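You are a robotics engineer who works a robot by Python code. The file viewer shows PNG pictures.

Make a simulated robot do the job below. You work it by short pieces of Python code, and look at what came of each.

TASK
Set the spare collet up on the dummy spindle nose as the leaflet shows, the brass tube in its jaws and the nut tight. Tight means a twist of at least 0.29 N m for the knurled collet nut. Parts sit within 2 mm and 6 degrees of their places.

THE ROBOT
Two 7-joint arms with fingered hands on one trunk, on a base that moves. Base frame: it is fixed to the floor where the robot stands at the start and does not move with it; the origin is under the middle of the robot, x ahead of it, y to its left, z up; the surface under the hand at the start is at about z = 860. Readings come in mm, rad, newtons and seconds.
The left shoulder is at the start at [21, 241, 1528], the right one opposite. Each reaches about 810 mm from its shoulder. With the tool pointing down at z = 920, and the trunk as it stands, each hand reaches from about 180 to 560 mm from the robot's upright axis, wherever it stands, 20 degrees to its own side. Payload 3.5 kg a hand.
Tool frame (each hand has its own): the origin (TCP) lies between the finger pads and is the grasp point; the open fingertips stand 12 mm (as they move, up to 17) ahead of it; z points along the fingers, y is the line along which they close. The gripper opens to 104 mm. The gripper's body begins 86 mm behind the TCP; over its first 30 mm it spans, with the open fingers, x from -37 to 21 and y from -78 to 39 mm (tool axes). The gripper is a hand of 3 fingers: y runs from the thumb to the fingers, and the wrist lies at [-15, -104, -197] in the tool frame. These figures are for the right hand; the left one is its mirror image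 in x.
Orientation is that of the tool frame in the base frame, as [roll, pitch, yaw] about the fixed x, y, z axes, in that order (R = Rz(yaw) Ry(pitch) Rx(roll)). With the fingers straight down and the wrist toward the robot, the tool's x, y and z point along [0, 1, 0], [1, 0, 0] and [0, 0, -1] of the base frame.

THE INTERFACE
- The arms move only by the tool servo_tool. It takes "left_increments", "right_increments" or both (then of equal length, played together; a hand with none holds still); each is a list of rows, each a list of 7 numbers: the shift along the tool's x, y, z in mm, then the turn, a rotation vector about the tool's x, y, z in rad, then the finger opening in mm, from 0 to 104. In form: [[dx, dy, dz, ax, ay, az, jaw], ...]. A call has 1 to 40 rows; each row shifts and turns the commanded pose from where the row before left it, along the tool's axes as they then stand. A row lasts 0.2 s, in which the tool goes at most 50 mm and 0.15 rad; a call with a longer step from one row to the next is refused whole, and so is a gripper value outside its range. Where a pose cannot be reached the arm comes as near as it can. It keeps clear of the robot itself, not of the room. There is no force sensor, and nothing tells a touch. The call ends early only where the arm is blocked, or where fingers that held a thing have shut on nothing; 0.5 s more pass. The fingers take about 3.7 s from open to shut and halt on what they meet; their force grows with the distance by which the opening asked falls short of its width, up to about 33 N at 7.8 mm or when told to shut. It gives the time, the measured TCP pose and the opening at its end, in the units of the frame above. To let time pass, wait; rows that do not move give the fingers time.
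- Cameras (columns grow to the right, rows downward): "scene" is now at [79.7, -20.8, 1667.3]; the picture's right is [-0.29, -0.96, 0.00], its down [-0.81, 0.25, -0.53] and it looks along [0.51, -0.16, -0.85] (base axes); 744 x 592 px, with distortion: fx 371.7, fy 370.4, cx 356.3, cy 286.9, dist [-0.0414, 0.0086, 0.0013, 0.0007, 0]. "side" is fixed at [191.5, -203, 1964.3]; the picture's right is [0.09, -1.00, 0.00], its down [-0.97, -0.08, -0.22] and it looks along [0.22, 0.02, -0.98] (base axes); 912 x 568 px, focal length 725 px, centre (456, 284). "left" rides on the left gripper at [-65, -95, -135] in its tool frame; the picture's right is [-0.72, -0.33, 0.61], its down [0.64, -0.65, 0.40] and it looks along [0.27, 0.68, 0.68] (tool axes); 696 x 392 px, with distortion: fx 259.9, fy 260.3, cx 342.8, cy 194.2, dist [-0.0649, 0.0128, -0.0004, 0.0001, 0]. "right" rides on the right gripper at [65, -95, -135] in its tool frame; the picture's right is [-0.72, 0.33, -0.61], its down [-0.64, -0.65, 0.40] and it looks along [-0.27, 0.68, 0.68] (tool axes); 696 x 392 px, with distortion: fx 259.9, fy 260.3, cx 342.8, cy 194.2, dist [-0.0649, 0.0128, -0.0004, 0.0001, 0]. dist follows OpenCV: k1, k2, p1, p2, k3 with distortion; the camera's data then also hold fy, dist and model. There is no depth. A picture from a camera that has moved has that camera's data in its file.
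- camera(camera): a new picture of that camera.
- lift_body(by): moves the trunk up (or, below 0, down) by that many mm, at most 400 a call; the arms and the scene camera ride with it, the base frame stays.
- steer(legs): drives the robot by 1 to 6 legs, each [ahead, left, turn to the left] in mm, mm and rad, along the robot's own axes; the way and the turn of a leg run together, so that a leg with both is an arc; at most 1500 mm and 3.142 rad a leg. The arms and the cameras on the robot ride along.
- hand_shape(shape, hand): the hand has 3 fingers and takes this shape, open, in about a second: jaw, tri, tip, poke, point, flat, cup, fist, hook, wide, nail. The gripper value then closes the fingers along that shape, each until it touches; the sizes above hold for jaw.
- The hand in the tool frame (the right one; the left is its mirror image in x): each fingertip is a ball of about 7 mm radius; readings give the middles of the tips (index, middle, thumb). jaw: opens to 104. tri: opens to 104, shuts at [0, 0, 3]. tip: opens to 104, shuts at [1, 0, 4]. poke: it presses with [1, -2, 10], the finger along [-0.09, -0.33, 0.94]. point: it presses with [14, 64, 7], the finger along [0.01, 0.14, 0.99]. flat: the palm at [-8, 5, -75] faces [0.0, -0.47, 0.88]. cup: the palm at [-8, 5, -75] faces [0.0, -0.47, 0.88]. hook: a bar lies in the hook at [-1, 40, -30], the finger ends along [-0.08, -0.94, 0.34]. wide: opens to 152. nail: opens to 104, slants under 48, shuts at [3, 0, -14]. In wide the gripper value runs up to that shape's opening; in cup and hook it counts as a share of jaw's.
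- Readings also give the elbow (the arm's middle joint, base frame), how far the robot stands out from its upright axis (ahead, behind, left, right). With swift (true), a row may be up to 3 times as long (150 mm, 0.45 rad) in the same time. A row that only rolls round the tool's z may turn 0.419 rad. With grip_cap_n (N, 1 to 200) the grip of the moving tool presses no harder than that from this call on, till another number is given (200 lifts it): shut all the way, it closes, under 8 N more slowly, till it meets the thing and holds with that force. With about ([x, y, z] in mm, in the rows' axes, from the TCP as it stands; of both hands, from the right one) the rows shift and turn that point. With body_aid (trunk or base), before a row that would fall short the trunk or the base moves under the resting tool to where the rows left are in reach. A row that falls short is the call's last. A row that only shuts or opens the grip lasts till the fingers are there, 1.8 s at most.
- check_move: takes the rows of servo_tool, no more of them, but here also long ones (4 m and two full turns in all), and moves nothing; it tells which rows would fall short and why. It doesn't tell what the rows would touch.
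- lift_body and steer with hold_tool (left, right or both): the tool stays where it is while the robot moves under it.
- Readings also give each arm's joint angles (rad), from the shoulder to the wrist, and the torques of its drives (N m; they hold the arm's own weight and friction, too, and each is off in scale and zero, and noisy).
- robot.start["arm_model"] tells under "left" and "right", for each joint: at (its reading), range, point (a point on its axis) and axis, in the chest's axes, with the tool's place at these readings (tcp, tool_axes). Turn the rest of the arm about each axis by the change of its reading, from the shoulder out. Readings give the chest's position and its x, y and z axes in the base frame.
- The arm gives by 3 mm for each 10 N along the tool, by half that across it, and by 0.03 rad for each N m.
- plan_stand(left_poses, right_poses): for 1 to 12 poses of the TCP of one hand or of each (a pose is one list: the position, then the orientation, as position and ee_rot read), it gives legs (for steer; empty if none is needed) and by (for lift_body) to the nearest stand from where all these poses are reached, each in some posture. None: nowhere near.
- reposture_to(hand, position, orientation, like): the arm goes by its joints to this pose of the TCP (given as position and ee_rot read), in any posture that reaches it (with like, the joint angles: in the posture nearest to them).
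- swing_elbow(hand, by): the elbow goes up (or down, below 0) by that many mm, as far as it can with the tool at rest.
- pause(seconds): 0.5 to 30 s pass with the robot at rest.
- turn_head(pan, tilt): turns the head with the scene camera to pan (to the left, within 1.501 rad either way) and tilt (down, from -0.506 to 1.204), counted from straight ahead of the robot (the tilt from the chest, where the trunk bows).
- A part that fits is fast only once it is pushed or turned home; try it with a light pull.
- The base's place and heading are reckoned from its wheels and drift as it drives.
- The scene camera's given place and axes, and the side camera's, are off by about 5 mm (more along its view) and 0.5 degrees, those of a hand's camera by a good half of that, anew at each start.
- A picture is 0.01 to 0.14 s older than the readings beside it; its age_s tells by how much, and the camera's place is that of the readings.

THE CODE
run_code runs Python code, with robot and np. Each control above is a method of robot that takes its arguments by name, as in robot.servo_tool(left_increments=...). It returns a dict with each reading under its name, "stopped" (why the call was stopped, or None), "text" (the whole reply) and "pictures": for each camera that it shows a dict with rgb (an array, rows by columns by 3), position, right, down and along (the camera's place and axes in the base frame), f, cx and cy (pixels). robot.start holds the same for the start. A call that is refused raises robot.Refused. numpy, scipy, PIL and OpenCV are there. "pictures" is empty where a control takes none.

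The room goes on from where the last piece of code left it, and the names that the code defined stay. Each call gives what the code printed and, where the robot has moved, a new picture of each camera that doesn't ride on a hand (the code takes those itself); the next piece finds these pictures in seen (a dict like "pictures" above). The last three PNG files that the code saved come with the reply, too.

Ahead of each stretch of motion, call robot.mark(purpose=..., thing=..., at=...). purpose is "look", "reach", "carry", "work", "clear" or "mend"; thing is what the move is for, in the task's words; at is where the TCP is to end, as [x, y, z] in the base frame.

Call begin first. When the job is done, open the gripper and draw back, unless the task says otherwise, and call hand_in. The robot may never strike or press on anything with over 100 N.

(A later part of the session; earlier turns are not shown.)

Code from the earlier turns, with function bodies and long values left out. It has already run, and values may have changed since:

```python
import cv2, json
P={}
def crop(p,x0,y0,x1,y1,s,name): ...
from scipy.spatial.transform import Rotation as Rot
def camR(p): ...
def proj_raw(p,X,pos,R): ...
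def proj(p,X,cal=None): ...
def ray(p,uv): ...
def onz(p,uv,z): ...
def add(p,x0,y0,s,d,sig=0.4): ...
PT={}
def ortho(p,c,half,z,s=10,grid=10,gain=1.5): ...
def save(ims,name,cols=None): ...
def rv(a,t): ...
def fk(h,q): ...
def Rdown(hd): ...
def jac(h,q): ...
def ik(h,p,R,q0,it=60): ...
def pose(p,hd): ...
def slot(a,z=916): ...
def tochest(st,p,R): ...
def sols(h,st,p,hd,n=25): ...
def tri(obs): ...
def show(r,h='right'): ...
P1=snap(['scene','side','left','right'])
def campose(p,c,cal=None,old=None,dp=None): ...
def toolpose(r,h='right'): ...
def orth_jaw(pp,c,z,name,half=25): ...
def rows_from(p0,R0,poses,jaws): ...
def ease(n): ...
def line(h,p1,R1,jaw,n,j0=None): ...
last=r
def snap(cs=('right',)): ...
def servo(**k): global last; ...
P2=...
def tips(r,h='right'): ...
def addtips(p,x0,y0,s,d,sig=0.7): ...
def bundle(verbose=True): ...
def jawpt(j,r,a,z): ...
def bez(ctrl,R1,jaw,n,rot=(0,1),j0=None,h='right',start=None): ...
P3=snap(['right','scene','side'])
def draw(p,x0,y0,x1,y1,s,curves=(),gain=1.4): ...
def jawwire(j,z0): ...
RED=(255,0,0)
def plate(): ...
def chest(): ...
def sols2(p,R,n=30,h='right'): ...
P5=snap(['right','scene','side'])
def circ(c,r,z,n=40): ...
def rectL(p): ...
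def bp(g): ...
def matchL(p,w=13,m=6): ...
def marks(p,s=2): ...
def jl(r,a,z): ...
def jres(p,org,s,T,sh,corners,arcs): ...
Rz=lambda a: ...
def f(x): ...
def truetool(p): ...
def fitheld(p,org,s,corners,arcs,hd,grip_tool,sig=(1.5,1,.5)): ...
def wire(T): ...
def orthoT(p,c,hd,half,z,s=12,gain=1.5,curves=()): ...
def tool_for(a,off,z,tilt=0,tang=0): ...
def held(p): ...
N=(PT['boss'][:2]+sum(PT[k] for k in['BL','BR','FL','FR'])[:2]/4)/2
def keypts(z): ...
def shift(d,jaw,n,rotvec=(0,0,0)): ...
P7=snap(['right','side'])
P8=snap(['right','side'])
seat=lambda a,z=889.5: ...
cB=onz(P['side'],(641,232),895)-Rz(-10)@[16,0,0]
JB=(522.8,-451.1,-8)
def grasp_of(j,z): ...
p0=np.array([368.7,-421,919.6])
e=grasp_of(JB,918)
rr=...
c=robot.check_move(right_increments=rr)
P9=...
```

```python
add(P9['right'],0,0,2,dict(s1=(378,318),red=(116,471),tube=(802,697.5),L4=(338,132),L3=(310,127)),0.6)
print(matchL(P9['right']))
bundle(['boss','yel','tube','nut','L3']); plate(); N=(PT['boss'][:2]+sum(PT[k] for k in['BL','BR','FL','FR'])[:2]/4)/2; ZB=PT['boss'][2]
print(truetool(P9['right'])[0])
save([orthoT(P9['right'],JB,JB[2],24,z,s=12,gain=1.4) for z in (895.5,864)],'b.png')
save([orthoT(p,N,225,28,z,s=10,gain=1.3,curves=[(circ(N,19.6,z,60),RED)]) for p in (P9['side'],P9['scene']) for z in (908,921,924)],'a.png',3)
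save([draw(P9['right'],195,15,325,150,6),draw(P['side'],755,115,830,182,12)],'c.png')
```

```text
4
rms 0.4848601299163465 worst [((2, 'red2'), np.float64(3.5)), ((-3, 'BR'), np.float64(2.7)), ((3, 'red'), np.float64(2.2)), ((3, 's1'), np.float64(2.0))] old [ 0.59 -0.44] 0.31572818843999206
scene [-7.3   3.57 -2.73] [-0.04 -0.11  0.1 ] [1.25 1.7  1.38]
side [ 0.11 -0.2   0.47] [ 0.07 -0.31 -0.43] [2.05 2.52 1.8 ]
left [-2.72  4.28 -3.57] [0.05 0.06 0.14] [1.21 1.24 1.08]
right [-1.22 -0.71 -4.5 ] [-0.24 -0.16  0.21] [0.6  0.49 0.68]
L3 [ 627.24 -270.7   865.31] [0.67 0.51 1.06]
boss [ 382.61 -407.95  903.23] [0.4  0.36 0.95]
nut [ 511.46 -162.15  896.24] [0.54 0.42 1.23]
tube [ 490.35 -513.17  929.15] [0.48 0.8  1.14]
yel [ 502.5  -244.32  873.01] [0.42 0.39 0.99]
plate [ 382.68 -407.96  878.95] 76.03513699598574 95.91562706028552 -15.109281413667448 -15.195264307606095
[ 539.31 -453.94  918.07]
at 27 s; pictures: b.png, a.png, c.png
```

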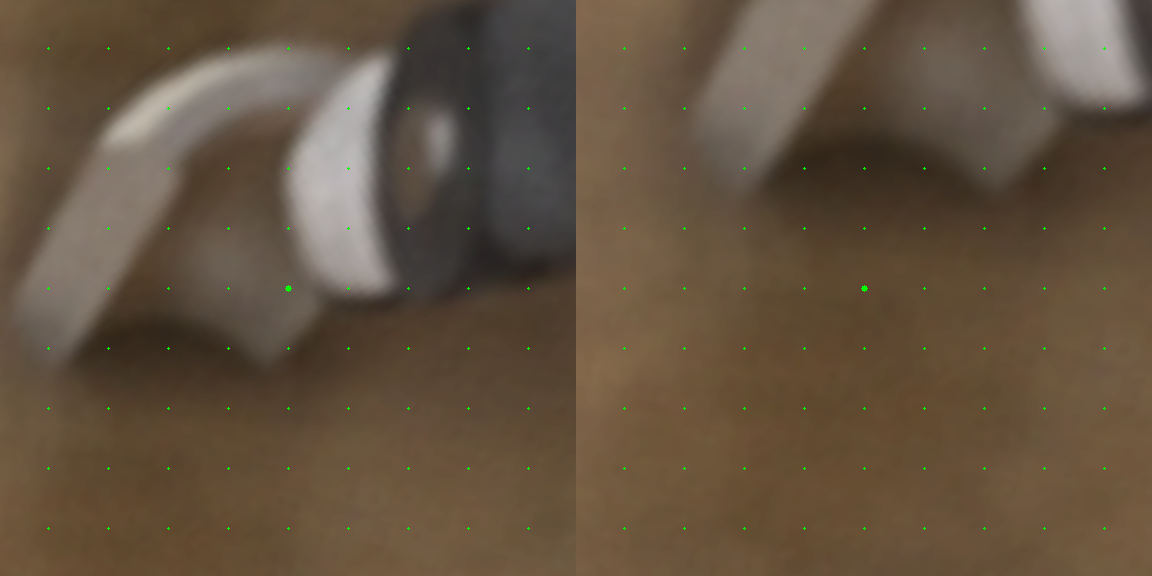

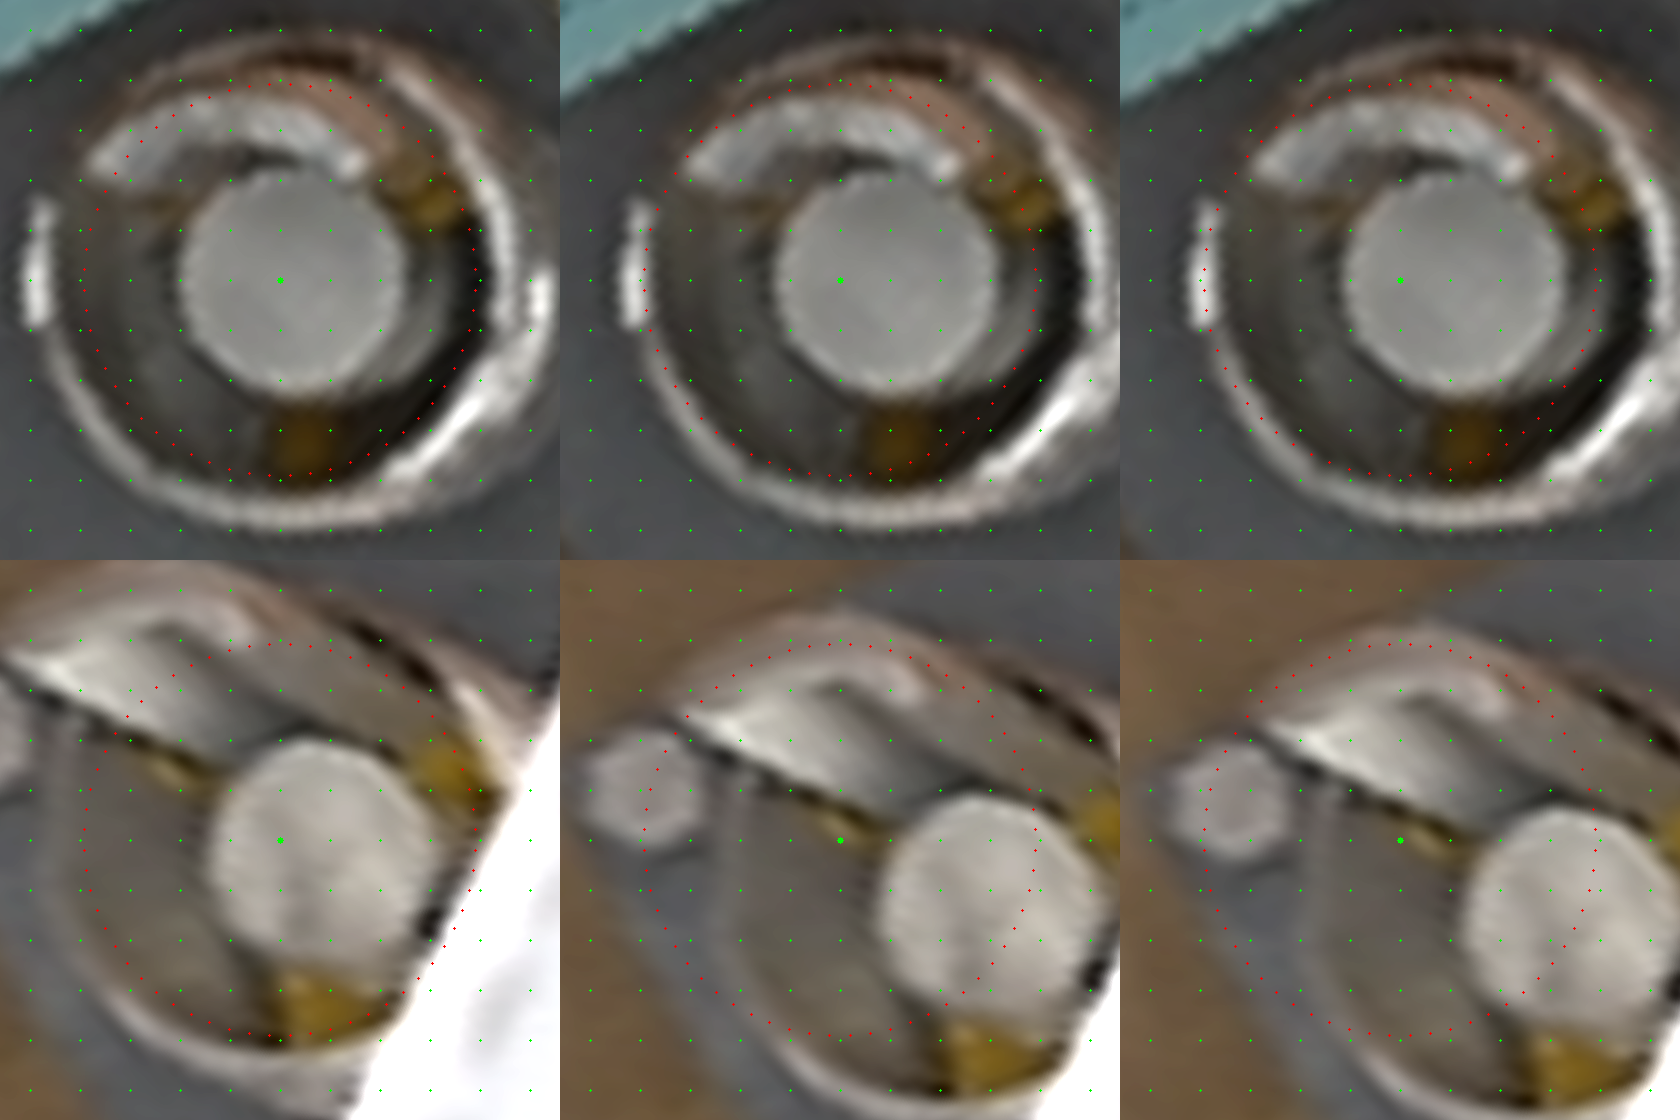

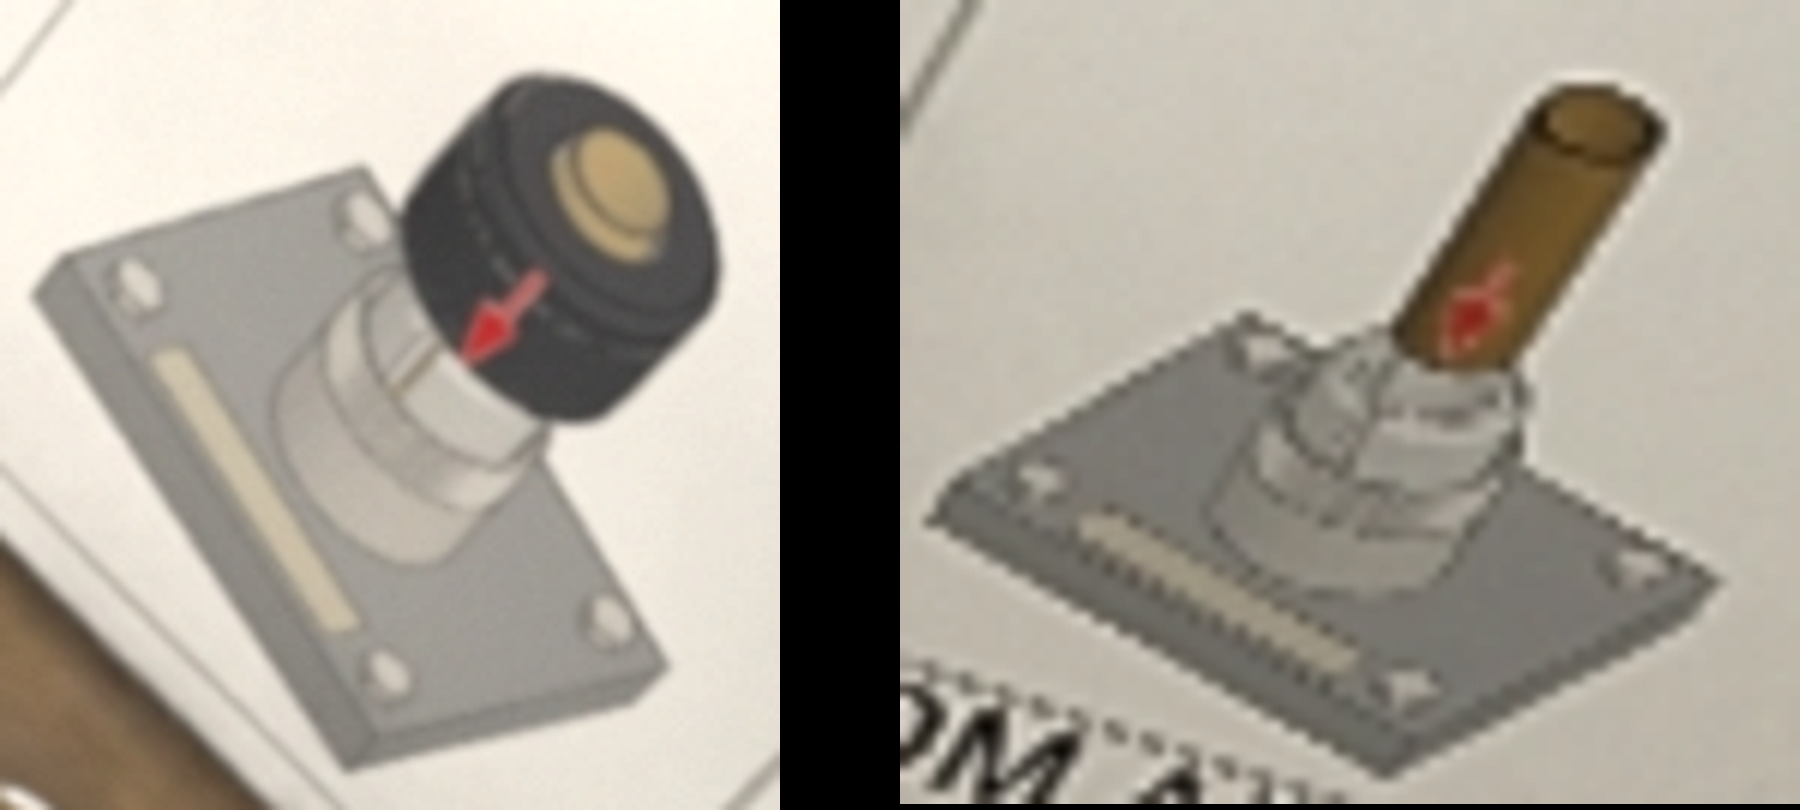

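```python
LP=np.array([PT[n] for n in PT if n[:2]=='lf']); cL=LP.mean(0); nL=np.linalg.svd(LP-cL)[2][2]; nL*=np.sign(nL[2])
ev2=np.cross(nL,[0,0,1]); ev2/=np.linalg.norm(ev2); ev2*=np.sign(ev2[1]); ew2=np.cross(ev2,nL); ew2*=np.sign(ew2[2]); oL=PT['L3']-nL*((PT['L3']-cL)@nL); print(nL,ev2)
def leaf(p,a0,a1,b0,b1,s):
    a,b=np.meshgrid(np.arange(a0,a1,1/s),np.arange(b1,b0,-1/s)); X=oL-a[...,None]*ev2+b[...,None]*ew2
    uv=proj(p,X.reshape(-1,3)).astype(np.float32).reshape(*a.shape,2)
    return np.clip(cv2.remap(p['rgb'],uv[...,0],uv[...,1],cv2.INTER_CUBIC)*1.35,0,255).astype(np.uint8)
save(leaf(P3['side'],0,425,0,300,4),'a.png')
save([leaf(P9['right'],15,135,15,135,7),leaf(P9['right'],150,270,140,260,7)],'b.png')
save([leaf(P3['right'],15,145,140,260,6),leaf(P2['right'],15,145,140,260,6)],'c.png')
```

```text
[-0.84  0.2   0.5 ] [ 0.23  0.97 -0.  ]
at 27 s; pictures: a.png, b.png, c.png
```

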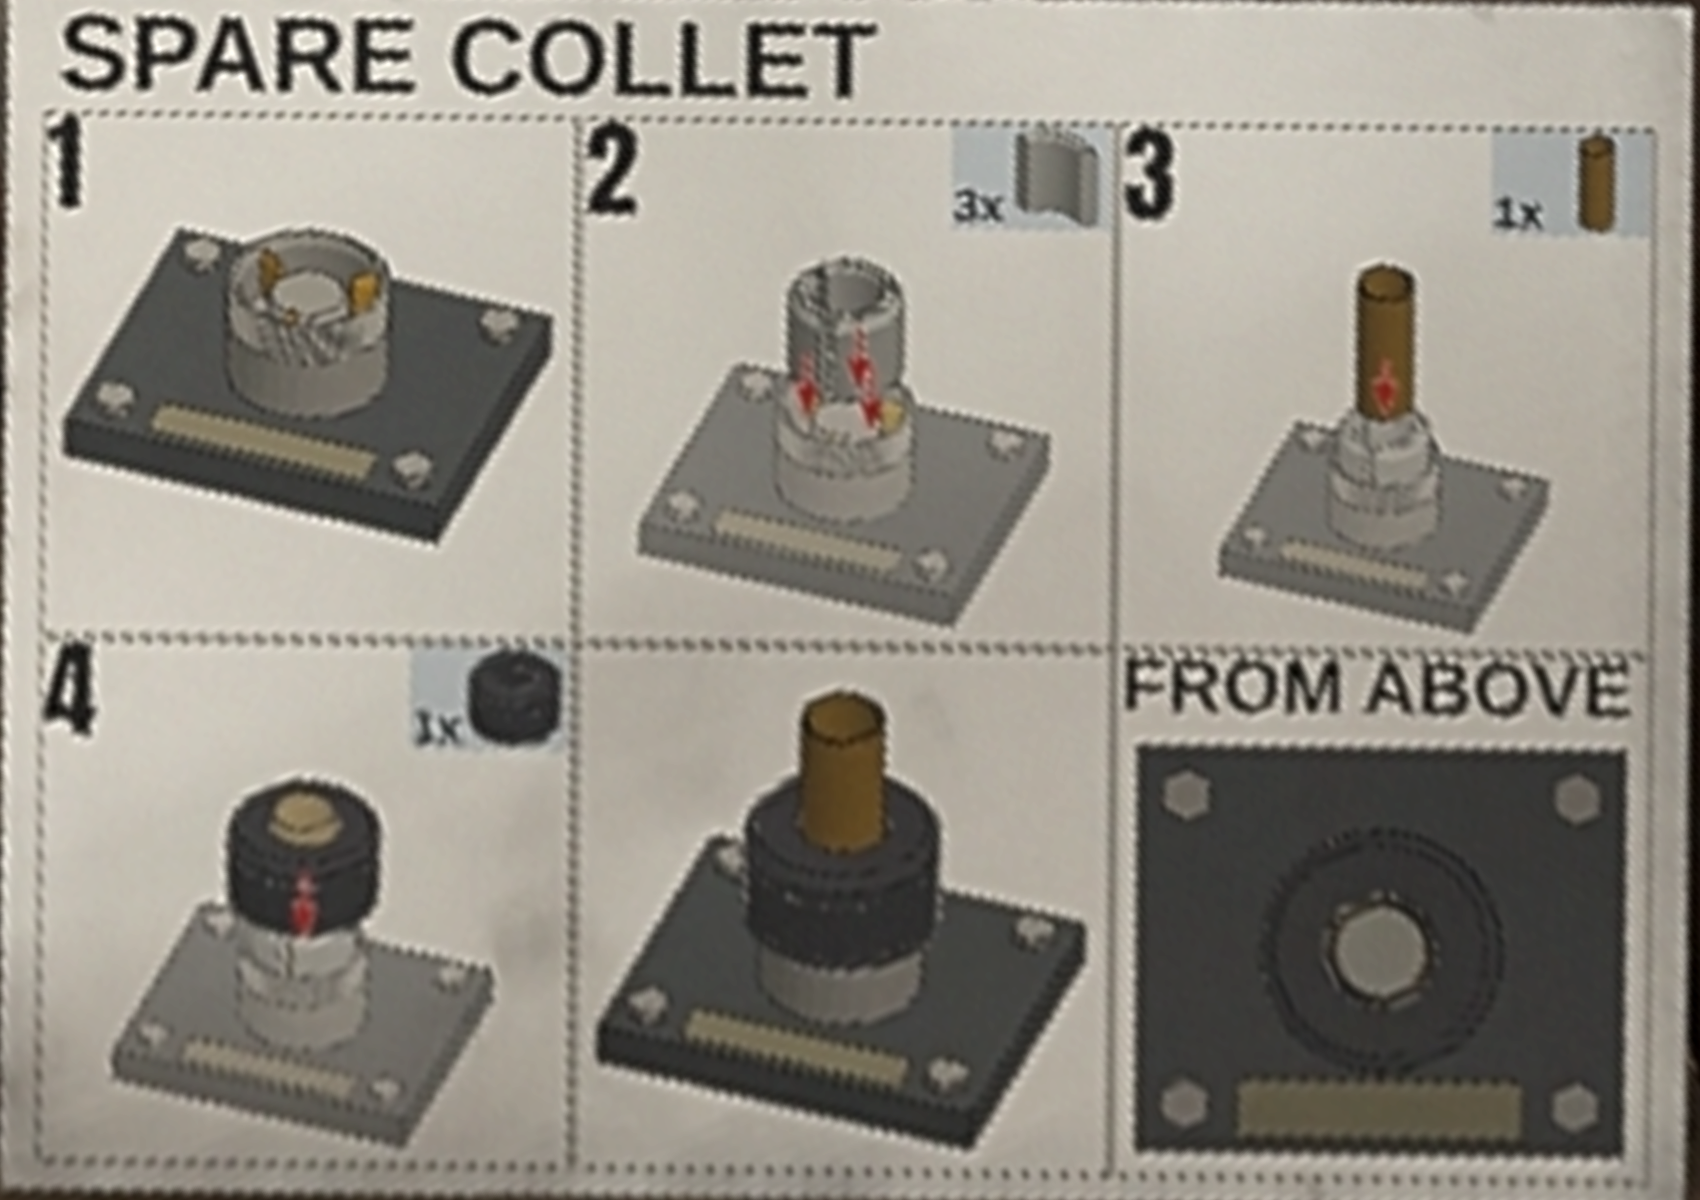

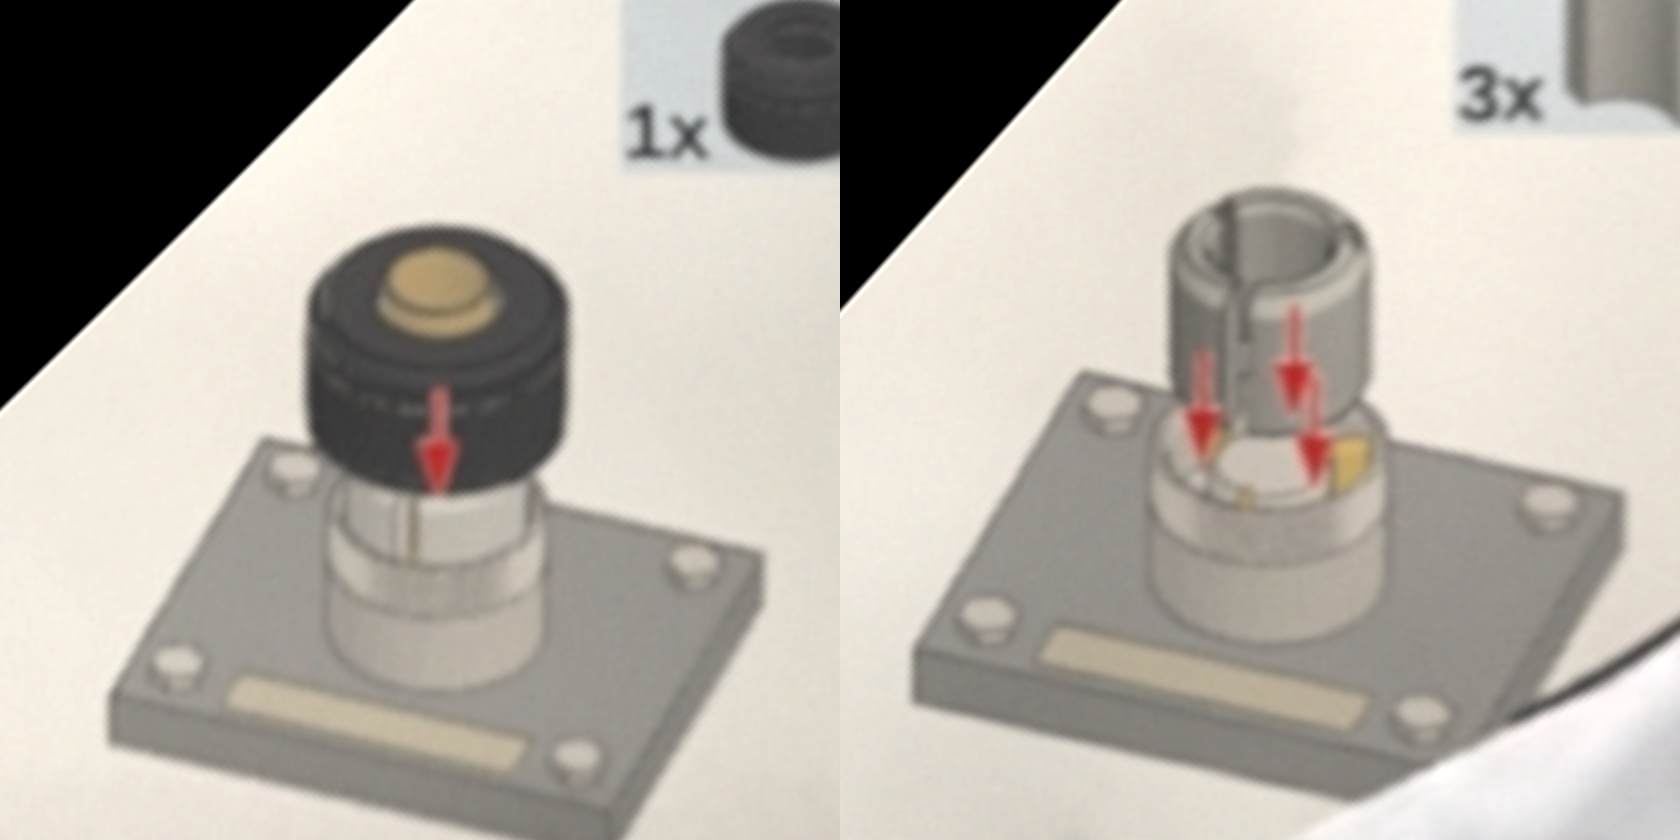

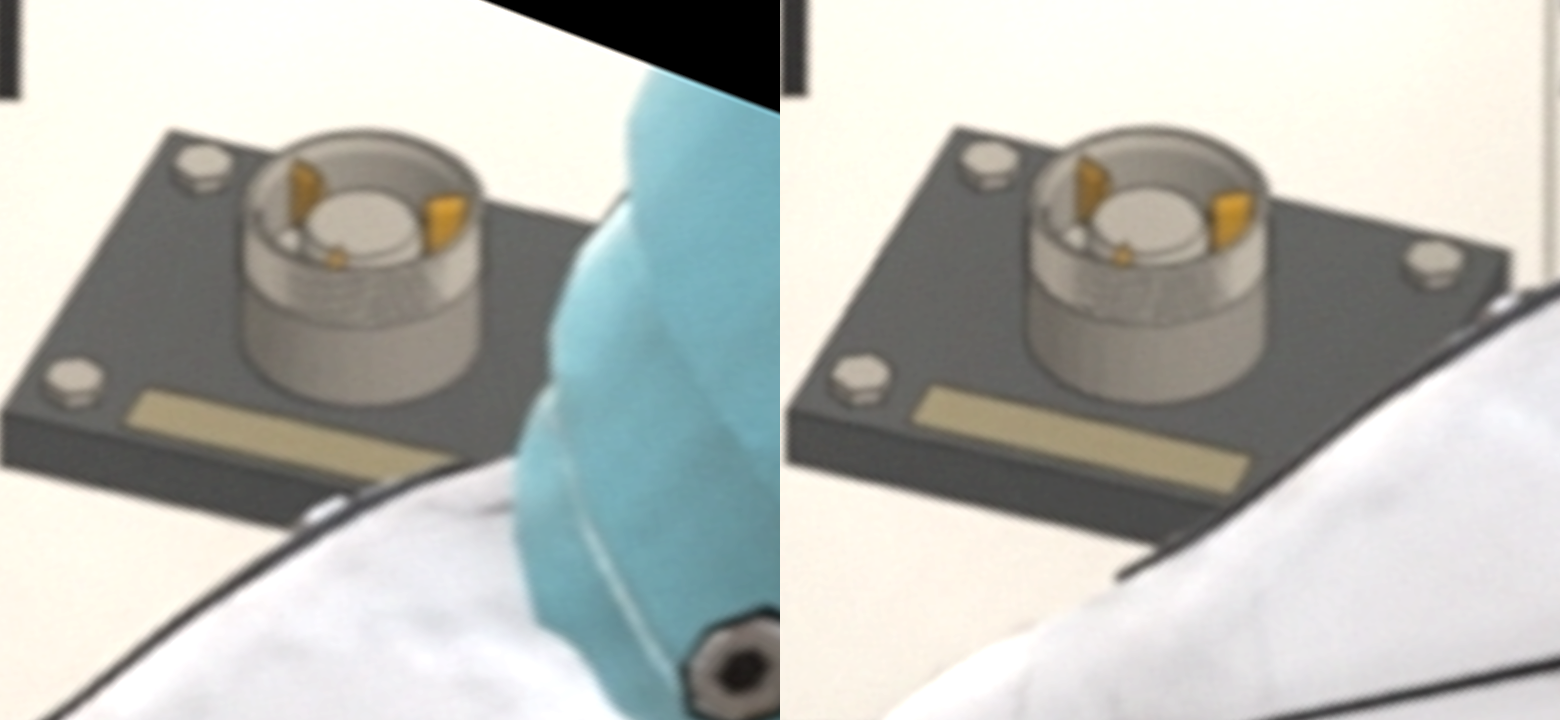

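```python
t9=truetool(P9['right']); e=np.array([540.4,-453.8,890.3])
rr=bez([e+[0,0,12],e],Rdown(-8),22,5,start=t9); rr[-1][6]=17
servo(right_increments=rr)
P10=snap(['right'])
servo(right_increments=[[0,0,0,0,0,0,0],[0,0,0,0,0,0,0]],grip_cap_n=10)
P11=snap(['right'])
ims=[]
for dz in (5.5,-27):
    for p in (P10['right'],P11['right']):
        t=truetool(p)[0]; print(t); ims.append(orthoT(p,t,-8,20,t[2]+dz,s=14))
save(ims,'a.png',2)
```

```text
t 29.0 stopped None
right [540.6, -454.1, 890.7] hd -8.1 z [0.005, 0.003, -1.0] gap 18.7 tips [[5.6, 12.6, 2.5], [-10.5, 15.6, 2.9], [0.5, -10.2, 1.4]]
 q [-0.45, 0.707, 0.609, 1.374, 1.025, -0.75, -0.281] tau [0.89, 10.37, 5.31, 3.53, 0.2, 0.59, -0.08] elbow [186.1, -347.3, 1159.2]
t 30.6 stopped None
right [540.3, -453.7, 890.7] hd -8.1 z [0.009, 0.004, -1.0] gap 0.0 tips [[6.5, 6.7, 5.4], [-10.8, 8.0, 3.5], [0.1, -9.0, 3.4]]
 q [-0.45, 0.705, 0.611, 1.375, 1.023, -0.749, -0.279] tau [0.1, 10.47, 5.11, 3.58, 0.1, 0.51, -0.08] elbow [186.1, -346.4, 1157.6]
[ 541.   -452.84  889.83]
[ 540.62 -452.78  889.9 ]
[ 541.   -452.84  889.83]
[ 540.62 -452.78  889.9 ]
at 31 s; pictures: scene, side, a.png
```

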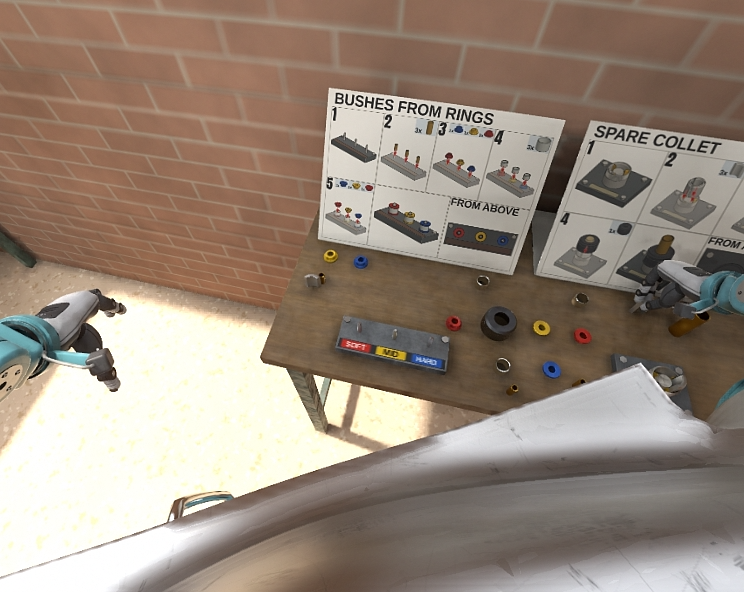

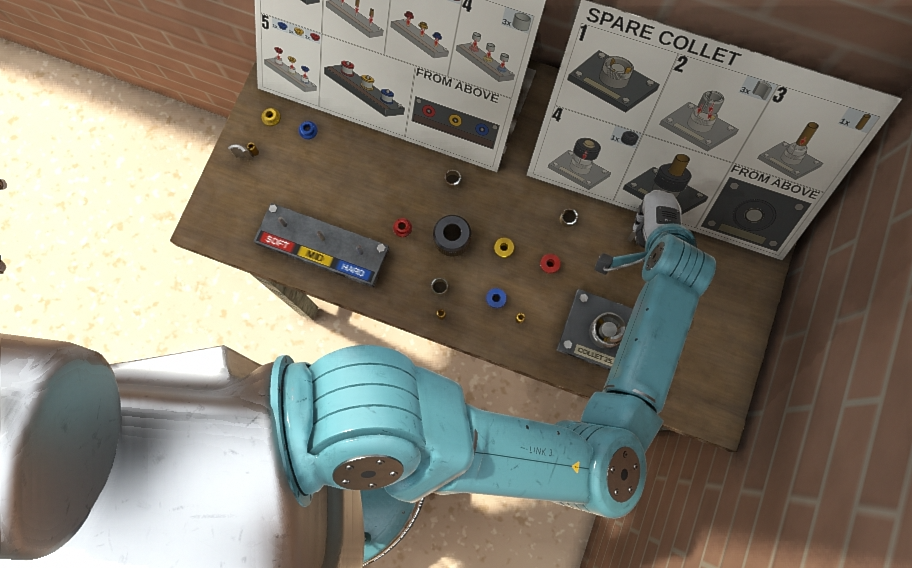

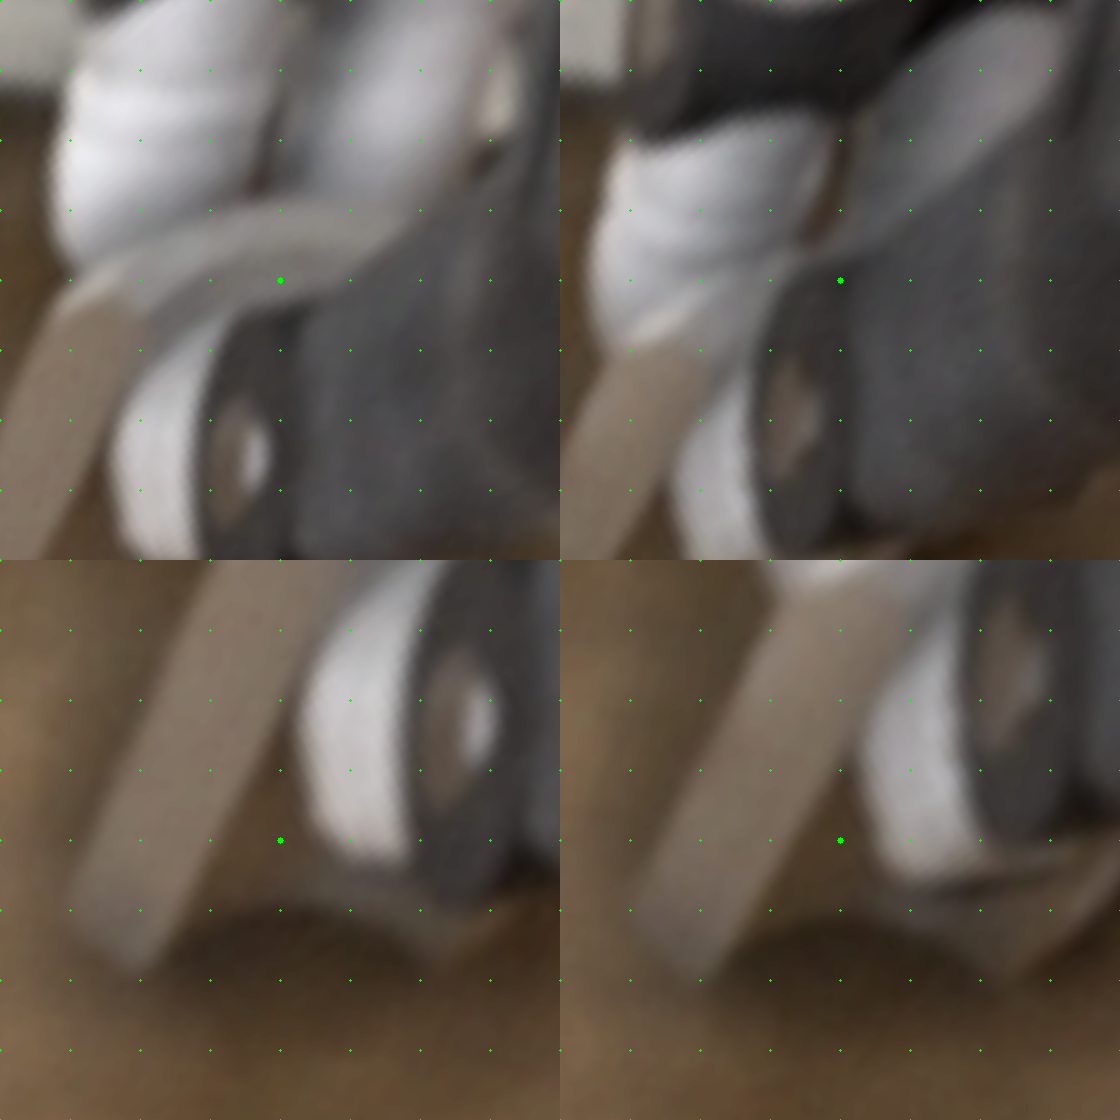

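```python
g=np.array([540.5,-453.4,890.3]); R0=toolpose(last)[1]
Rt=Rdown(0); HELD=(np.array([-0.6,-18.3,27.0]),Rt.T@rv([0,1,0],np.radians(2.0)))
e,Re=tool_for(104.85,0.9,913,0.7); print(e)
rr=bez([g+[0,0,70],g+[0,0,95],e+[0,0,50],e+[0,0,25],e],Re,0,23,rot=(.08,.97),start=(g,R0))
print(np.linalg.norm(np.array(rr)[:,3:6],axis=1).max())
c=robot.check_move(right_increments=rr+[[0,0,20,0,0,0,0]]); print(c['text'])
if 'short' not in c['text']:
    robot.mark(purpose='carry',thing='collet jaw',at=(e-[0,0,20]).tolist())
    servo(right_increments=rr)
    P12=snap(['right','side','scene'])
    save(marks(P12['right']),'a.png')
    save([draw(P12['right'],245,205,355,325,8),draw(P12['side'],580,295,640,360,14)],'b.png')
    t=truetool(P12['right'])[0]; print(t)
    save([orthoT(P12['right'],t,105,20,t[2]+dz,s=14) for dz in (5.5,-27)],'c.png')
```

```text
[ 377.3  -390.15  940.41]
0.13473026383053785
every row is in reach
right fingertips at the last pose, as now bent (base frame): [[368.0, -385.0, 917.0], [385.0, -380.0, 918.0], [379.0, -399.0, 918.0]]
t 35.6 stopped None
right [377.0, -390.0, 941.5] hd 105.0 z [-0.01, 0.015, -1.0] gap 0.0 tips [[6.2, 6.8, 5.3], [-11.1, 7.4, 3.2], [0.1, -9.0, 3.4]]
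 q [-0.744, 0.909, 0.667, 1.405, 1.698, -1.669, -2.171] tau [-1.22, 8.87, 5.3, 1.87, 0.39, -0.42, -0.02] elbow [173.5, -388.1, 1224.7]
[ 378.1  -389.64  940.72]
at 36 s; pictures: scene, side, a.png, b.png, c.png
```

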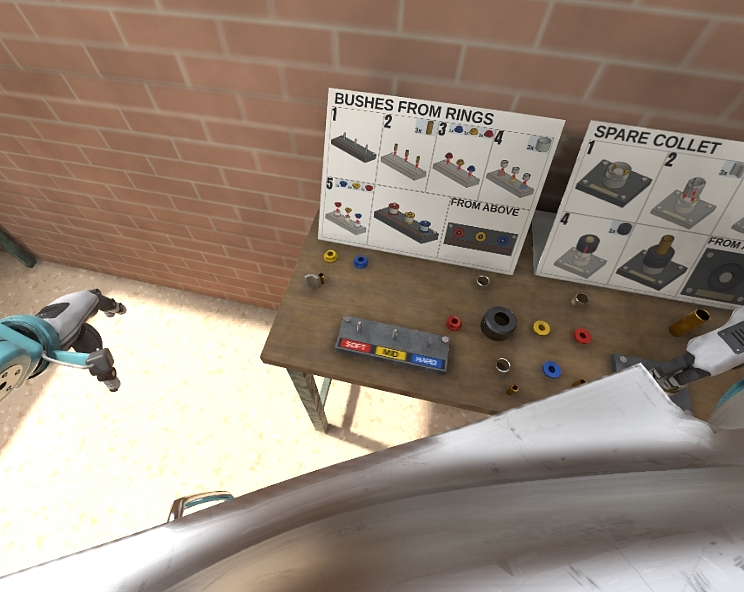

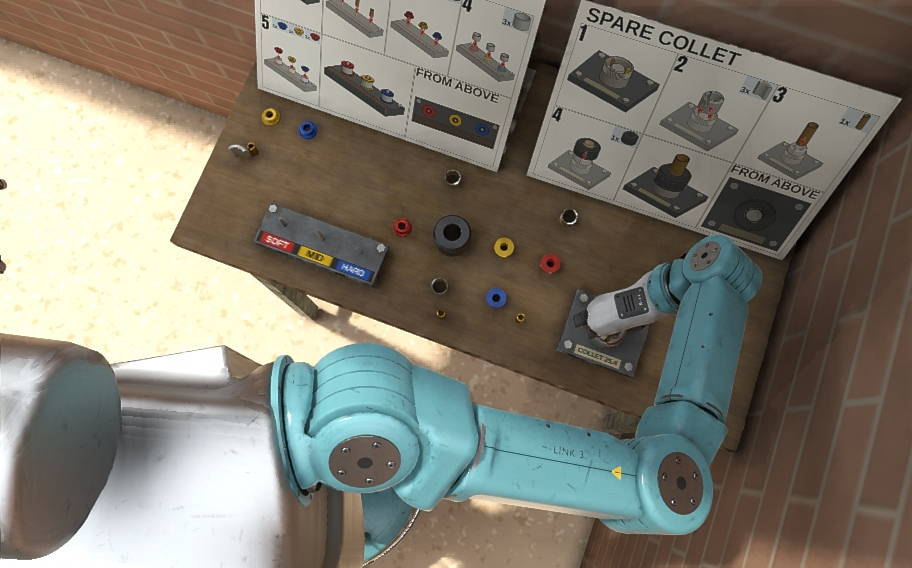

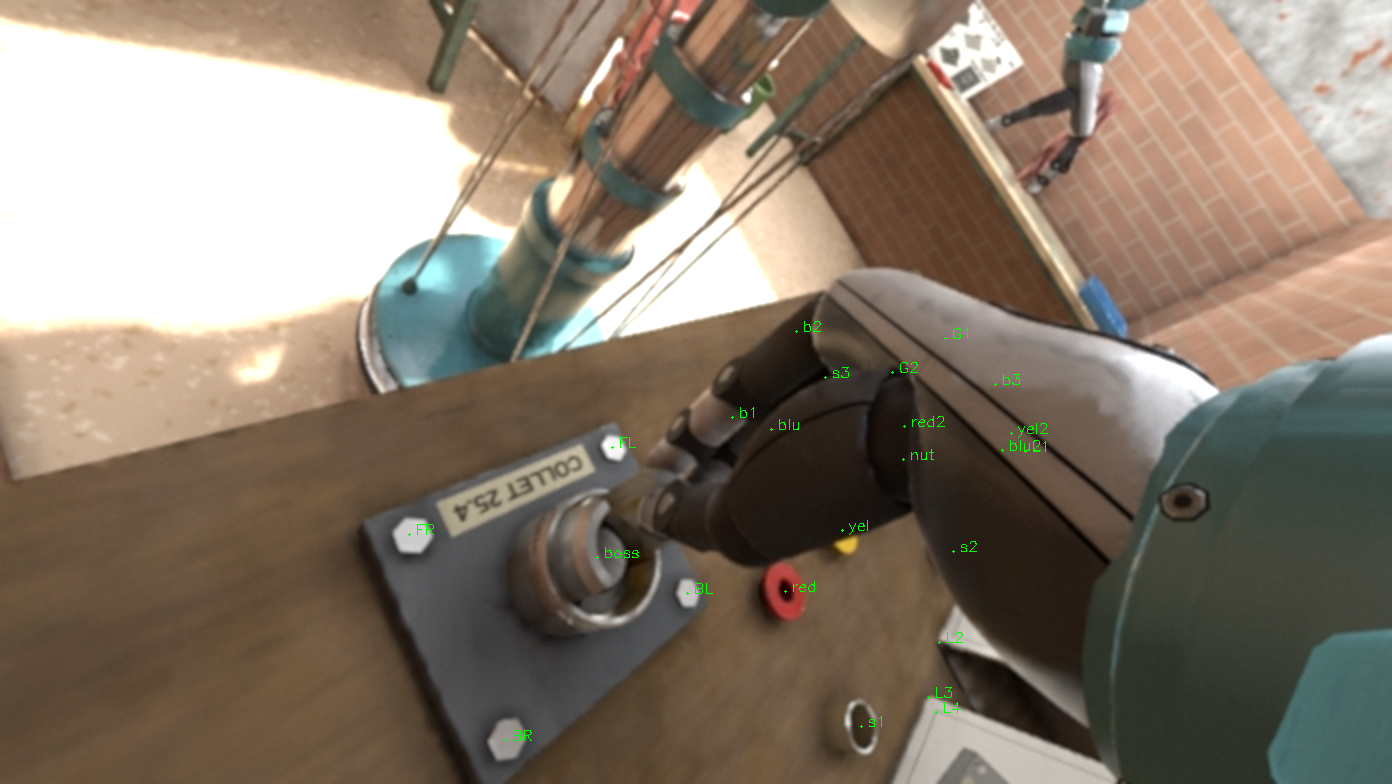

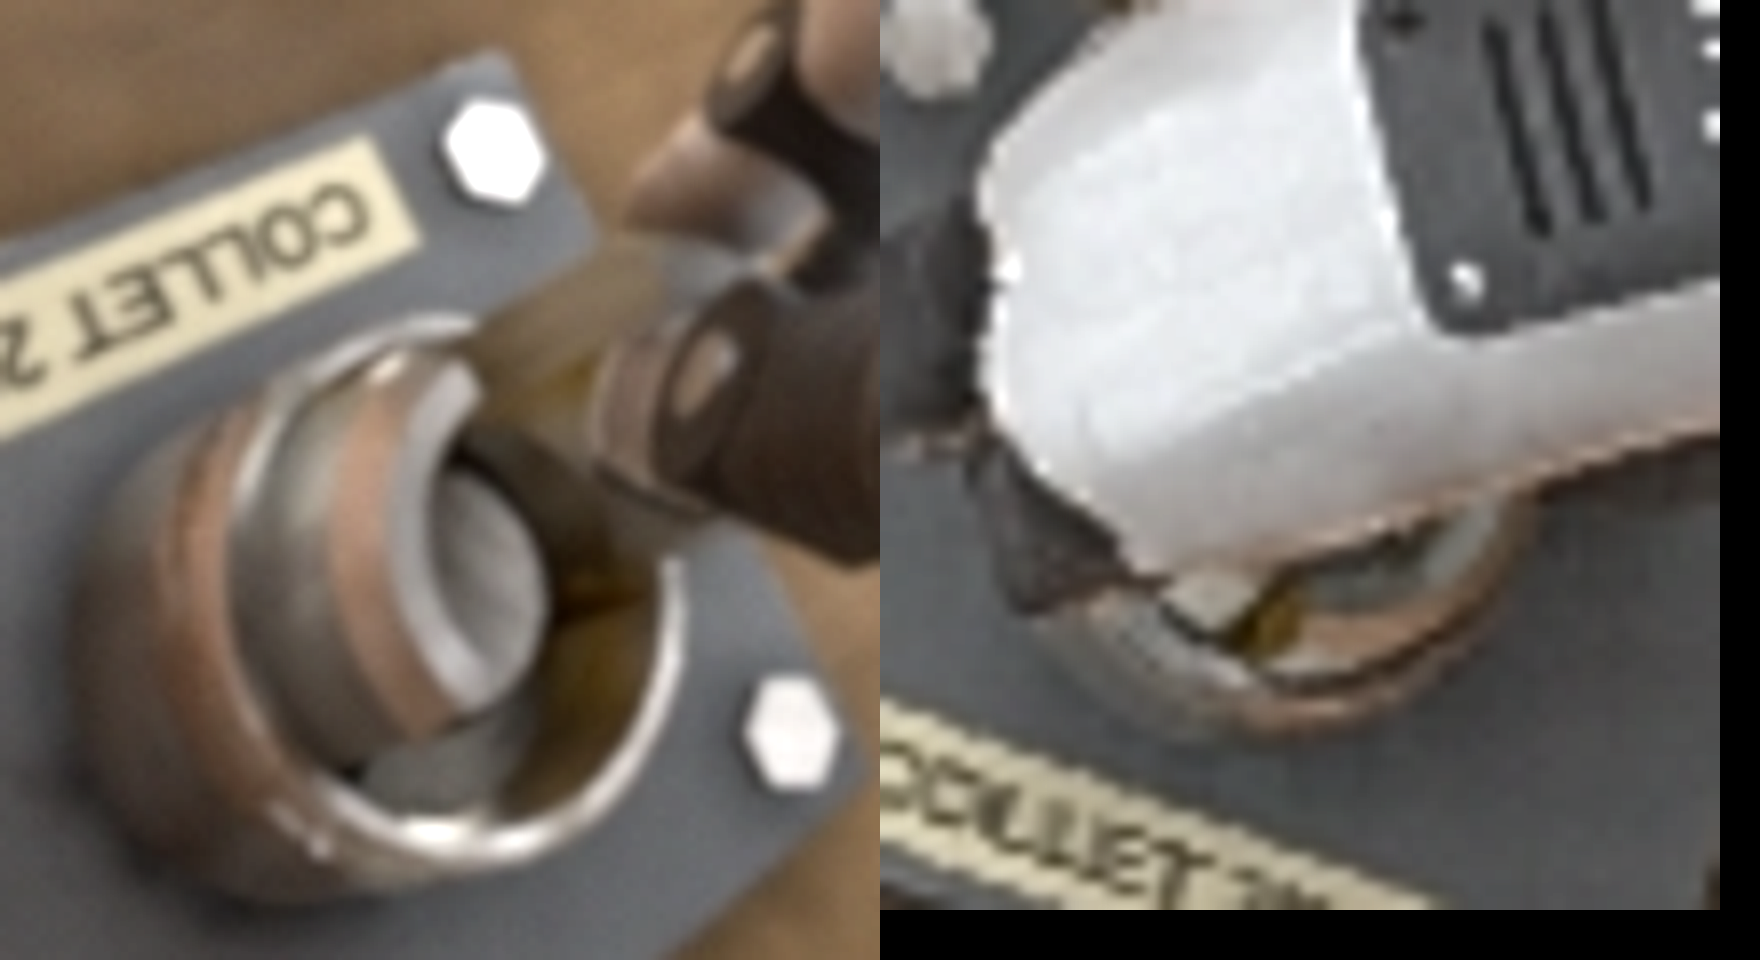

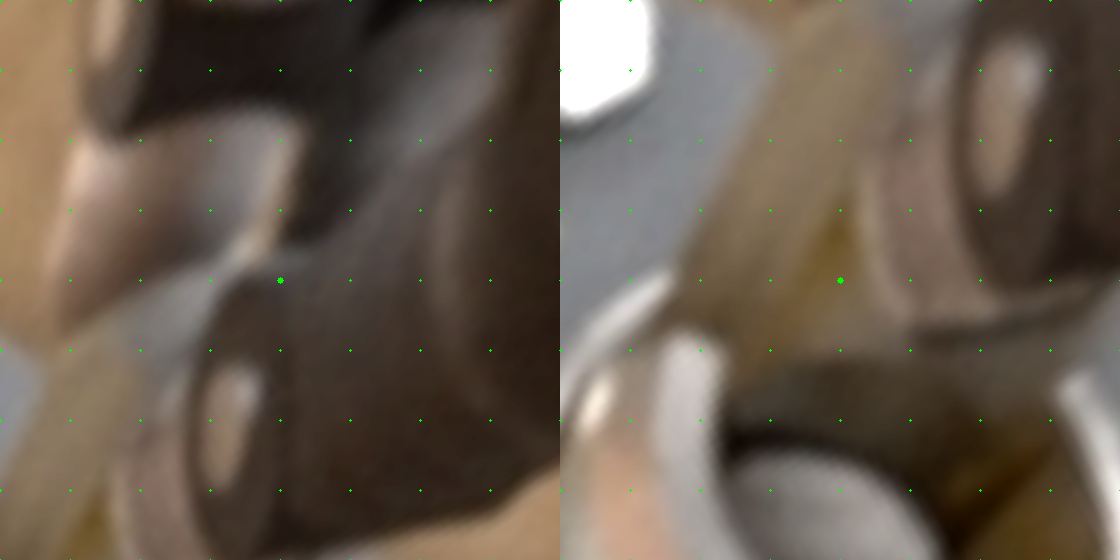

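```python
add(P12['right'],0,0,2,dict(FR=(412,536),BR=(507,739),s1=(861,726.5)),0.4)
add(P12['right'],245,205,8,dict(FL=(494,149),BL=(791,731)),0.3)
bundle(['boss','yel','tube','nut','L3']); plate(); N=(PT['boss'][:2]+sum(PT[k] for k in['BL','BR','FL','FR'])[:2]/4)/2; ZB=PT['boss'][2]
print(truetool(P12['right'])[0])
J=held(P12['right']); print(J[0],Rz(105)[:2,:2].T@(J[0][:2]-N))
save([orthoT(p,N,105,28,z,s=10,gain=g_,curves=[(keypts(z),(0,255,255)),(circ(N,12.9,z),RED)]) for p,g_ in ((P12['right'],2.2),(P12['side'],1.5)) for z in (908,J[0][2],925)],'a.png',3)
save([draw(P12['scene'],635,340,705,410,11,c) for c in ([],[(wire(J),RED)])],'b.png')
```

```text
rms 0.4838679672055867 worst [((2, 'red2'), np.float64(3.4)), ((-3, 'BR'), np.float64(2.5)), ((3, 'red'), np.float64(2.1)), ((3, 's1'), np.float64(2.0))] old [ 0.85 -0.46] 0.3237359160260381
scene [-7.18  3.69 -2.48] [-0.05 -0.11  0.08] [1.22 1.69 1.36]
side [ 0.03 -0.31  0.99] [ 0.06 -0.3  -0.47] [2.02 2.49 1.72]
left [-2.61  4.36 -3.62] [0.04 0.07 0.12] [1.19 1.23 1.07]
right [-1.24 -0.79 -4.64] [-0.25 -0.16  0.17] [0.58 0.47 0.65]
L3 [ 627.14 -270.58  865.48] [0.63 0.46 1.01]
boss [ 382.73 -407.82  903.52] [0.33 0.3  0.9 ]
nut [ 511.37 -162.11  896.39] [0.52 0.4  1.19]
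tube [ 490.41 -512.88  929.43] [0.4  0.74 1.11]
yel [ 502.44 -244.26  873.21] [0.41 0.36 0.94]
plate [ 382.85 -407.83  879.23] 75.8479024183283 95.8168712407006 -15.067333769006778 -15.044936355908732
[ 378.05 -389.8   940.81]
[ 383.14 -406.93  913.52] [ 0.77 -0.57]
at 36 s; pictures: a.png, b.png
```

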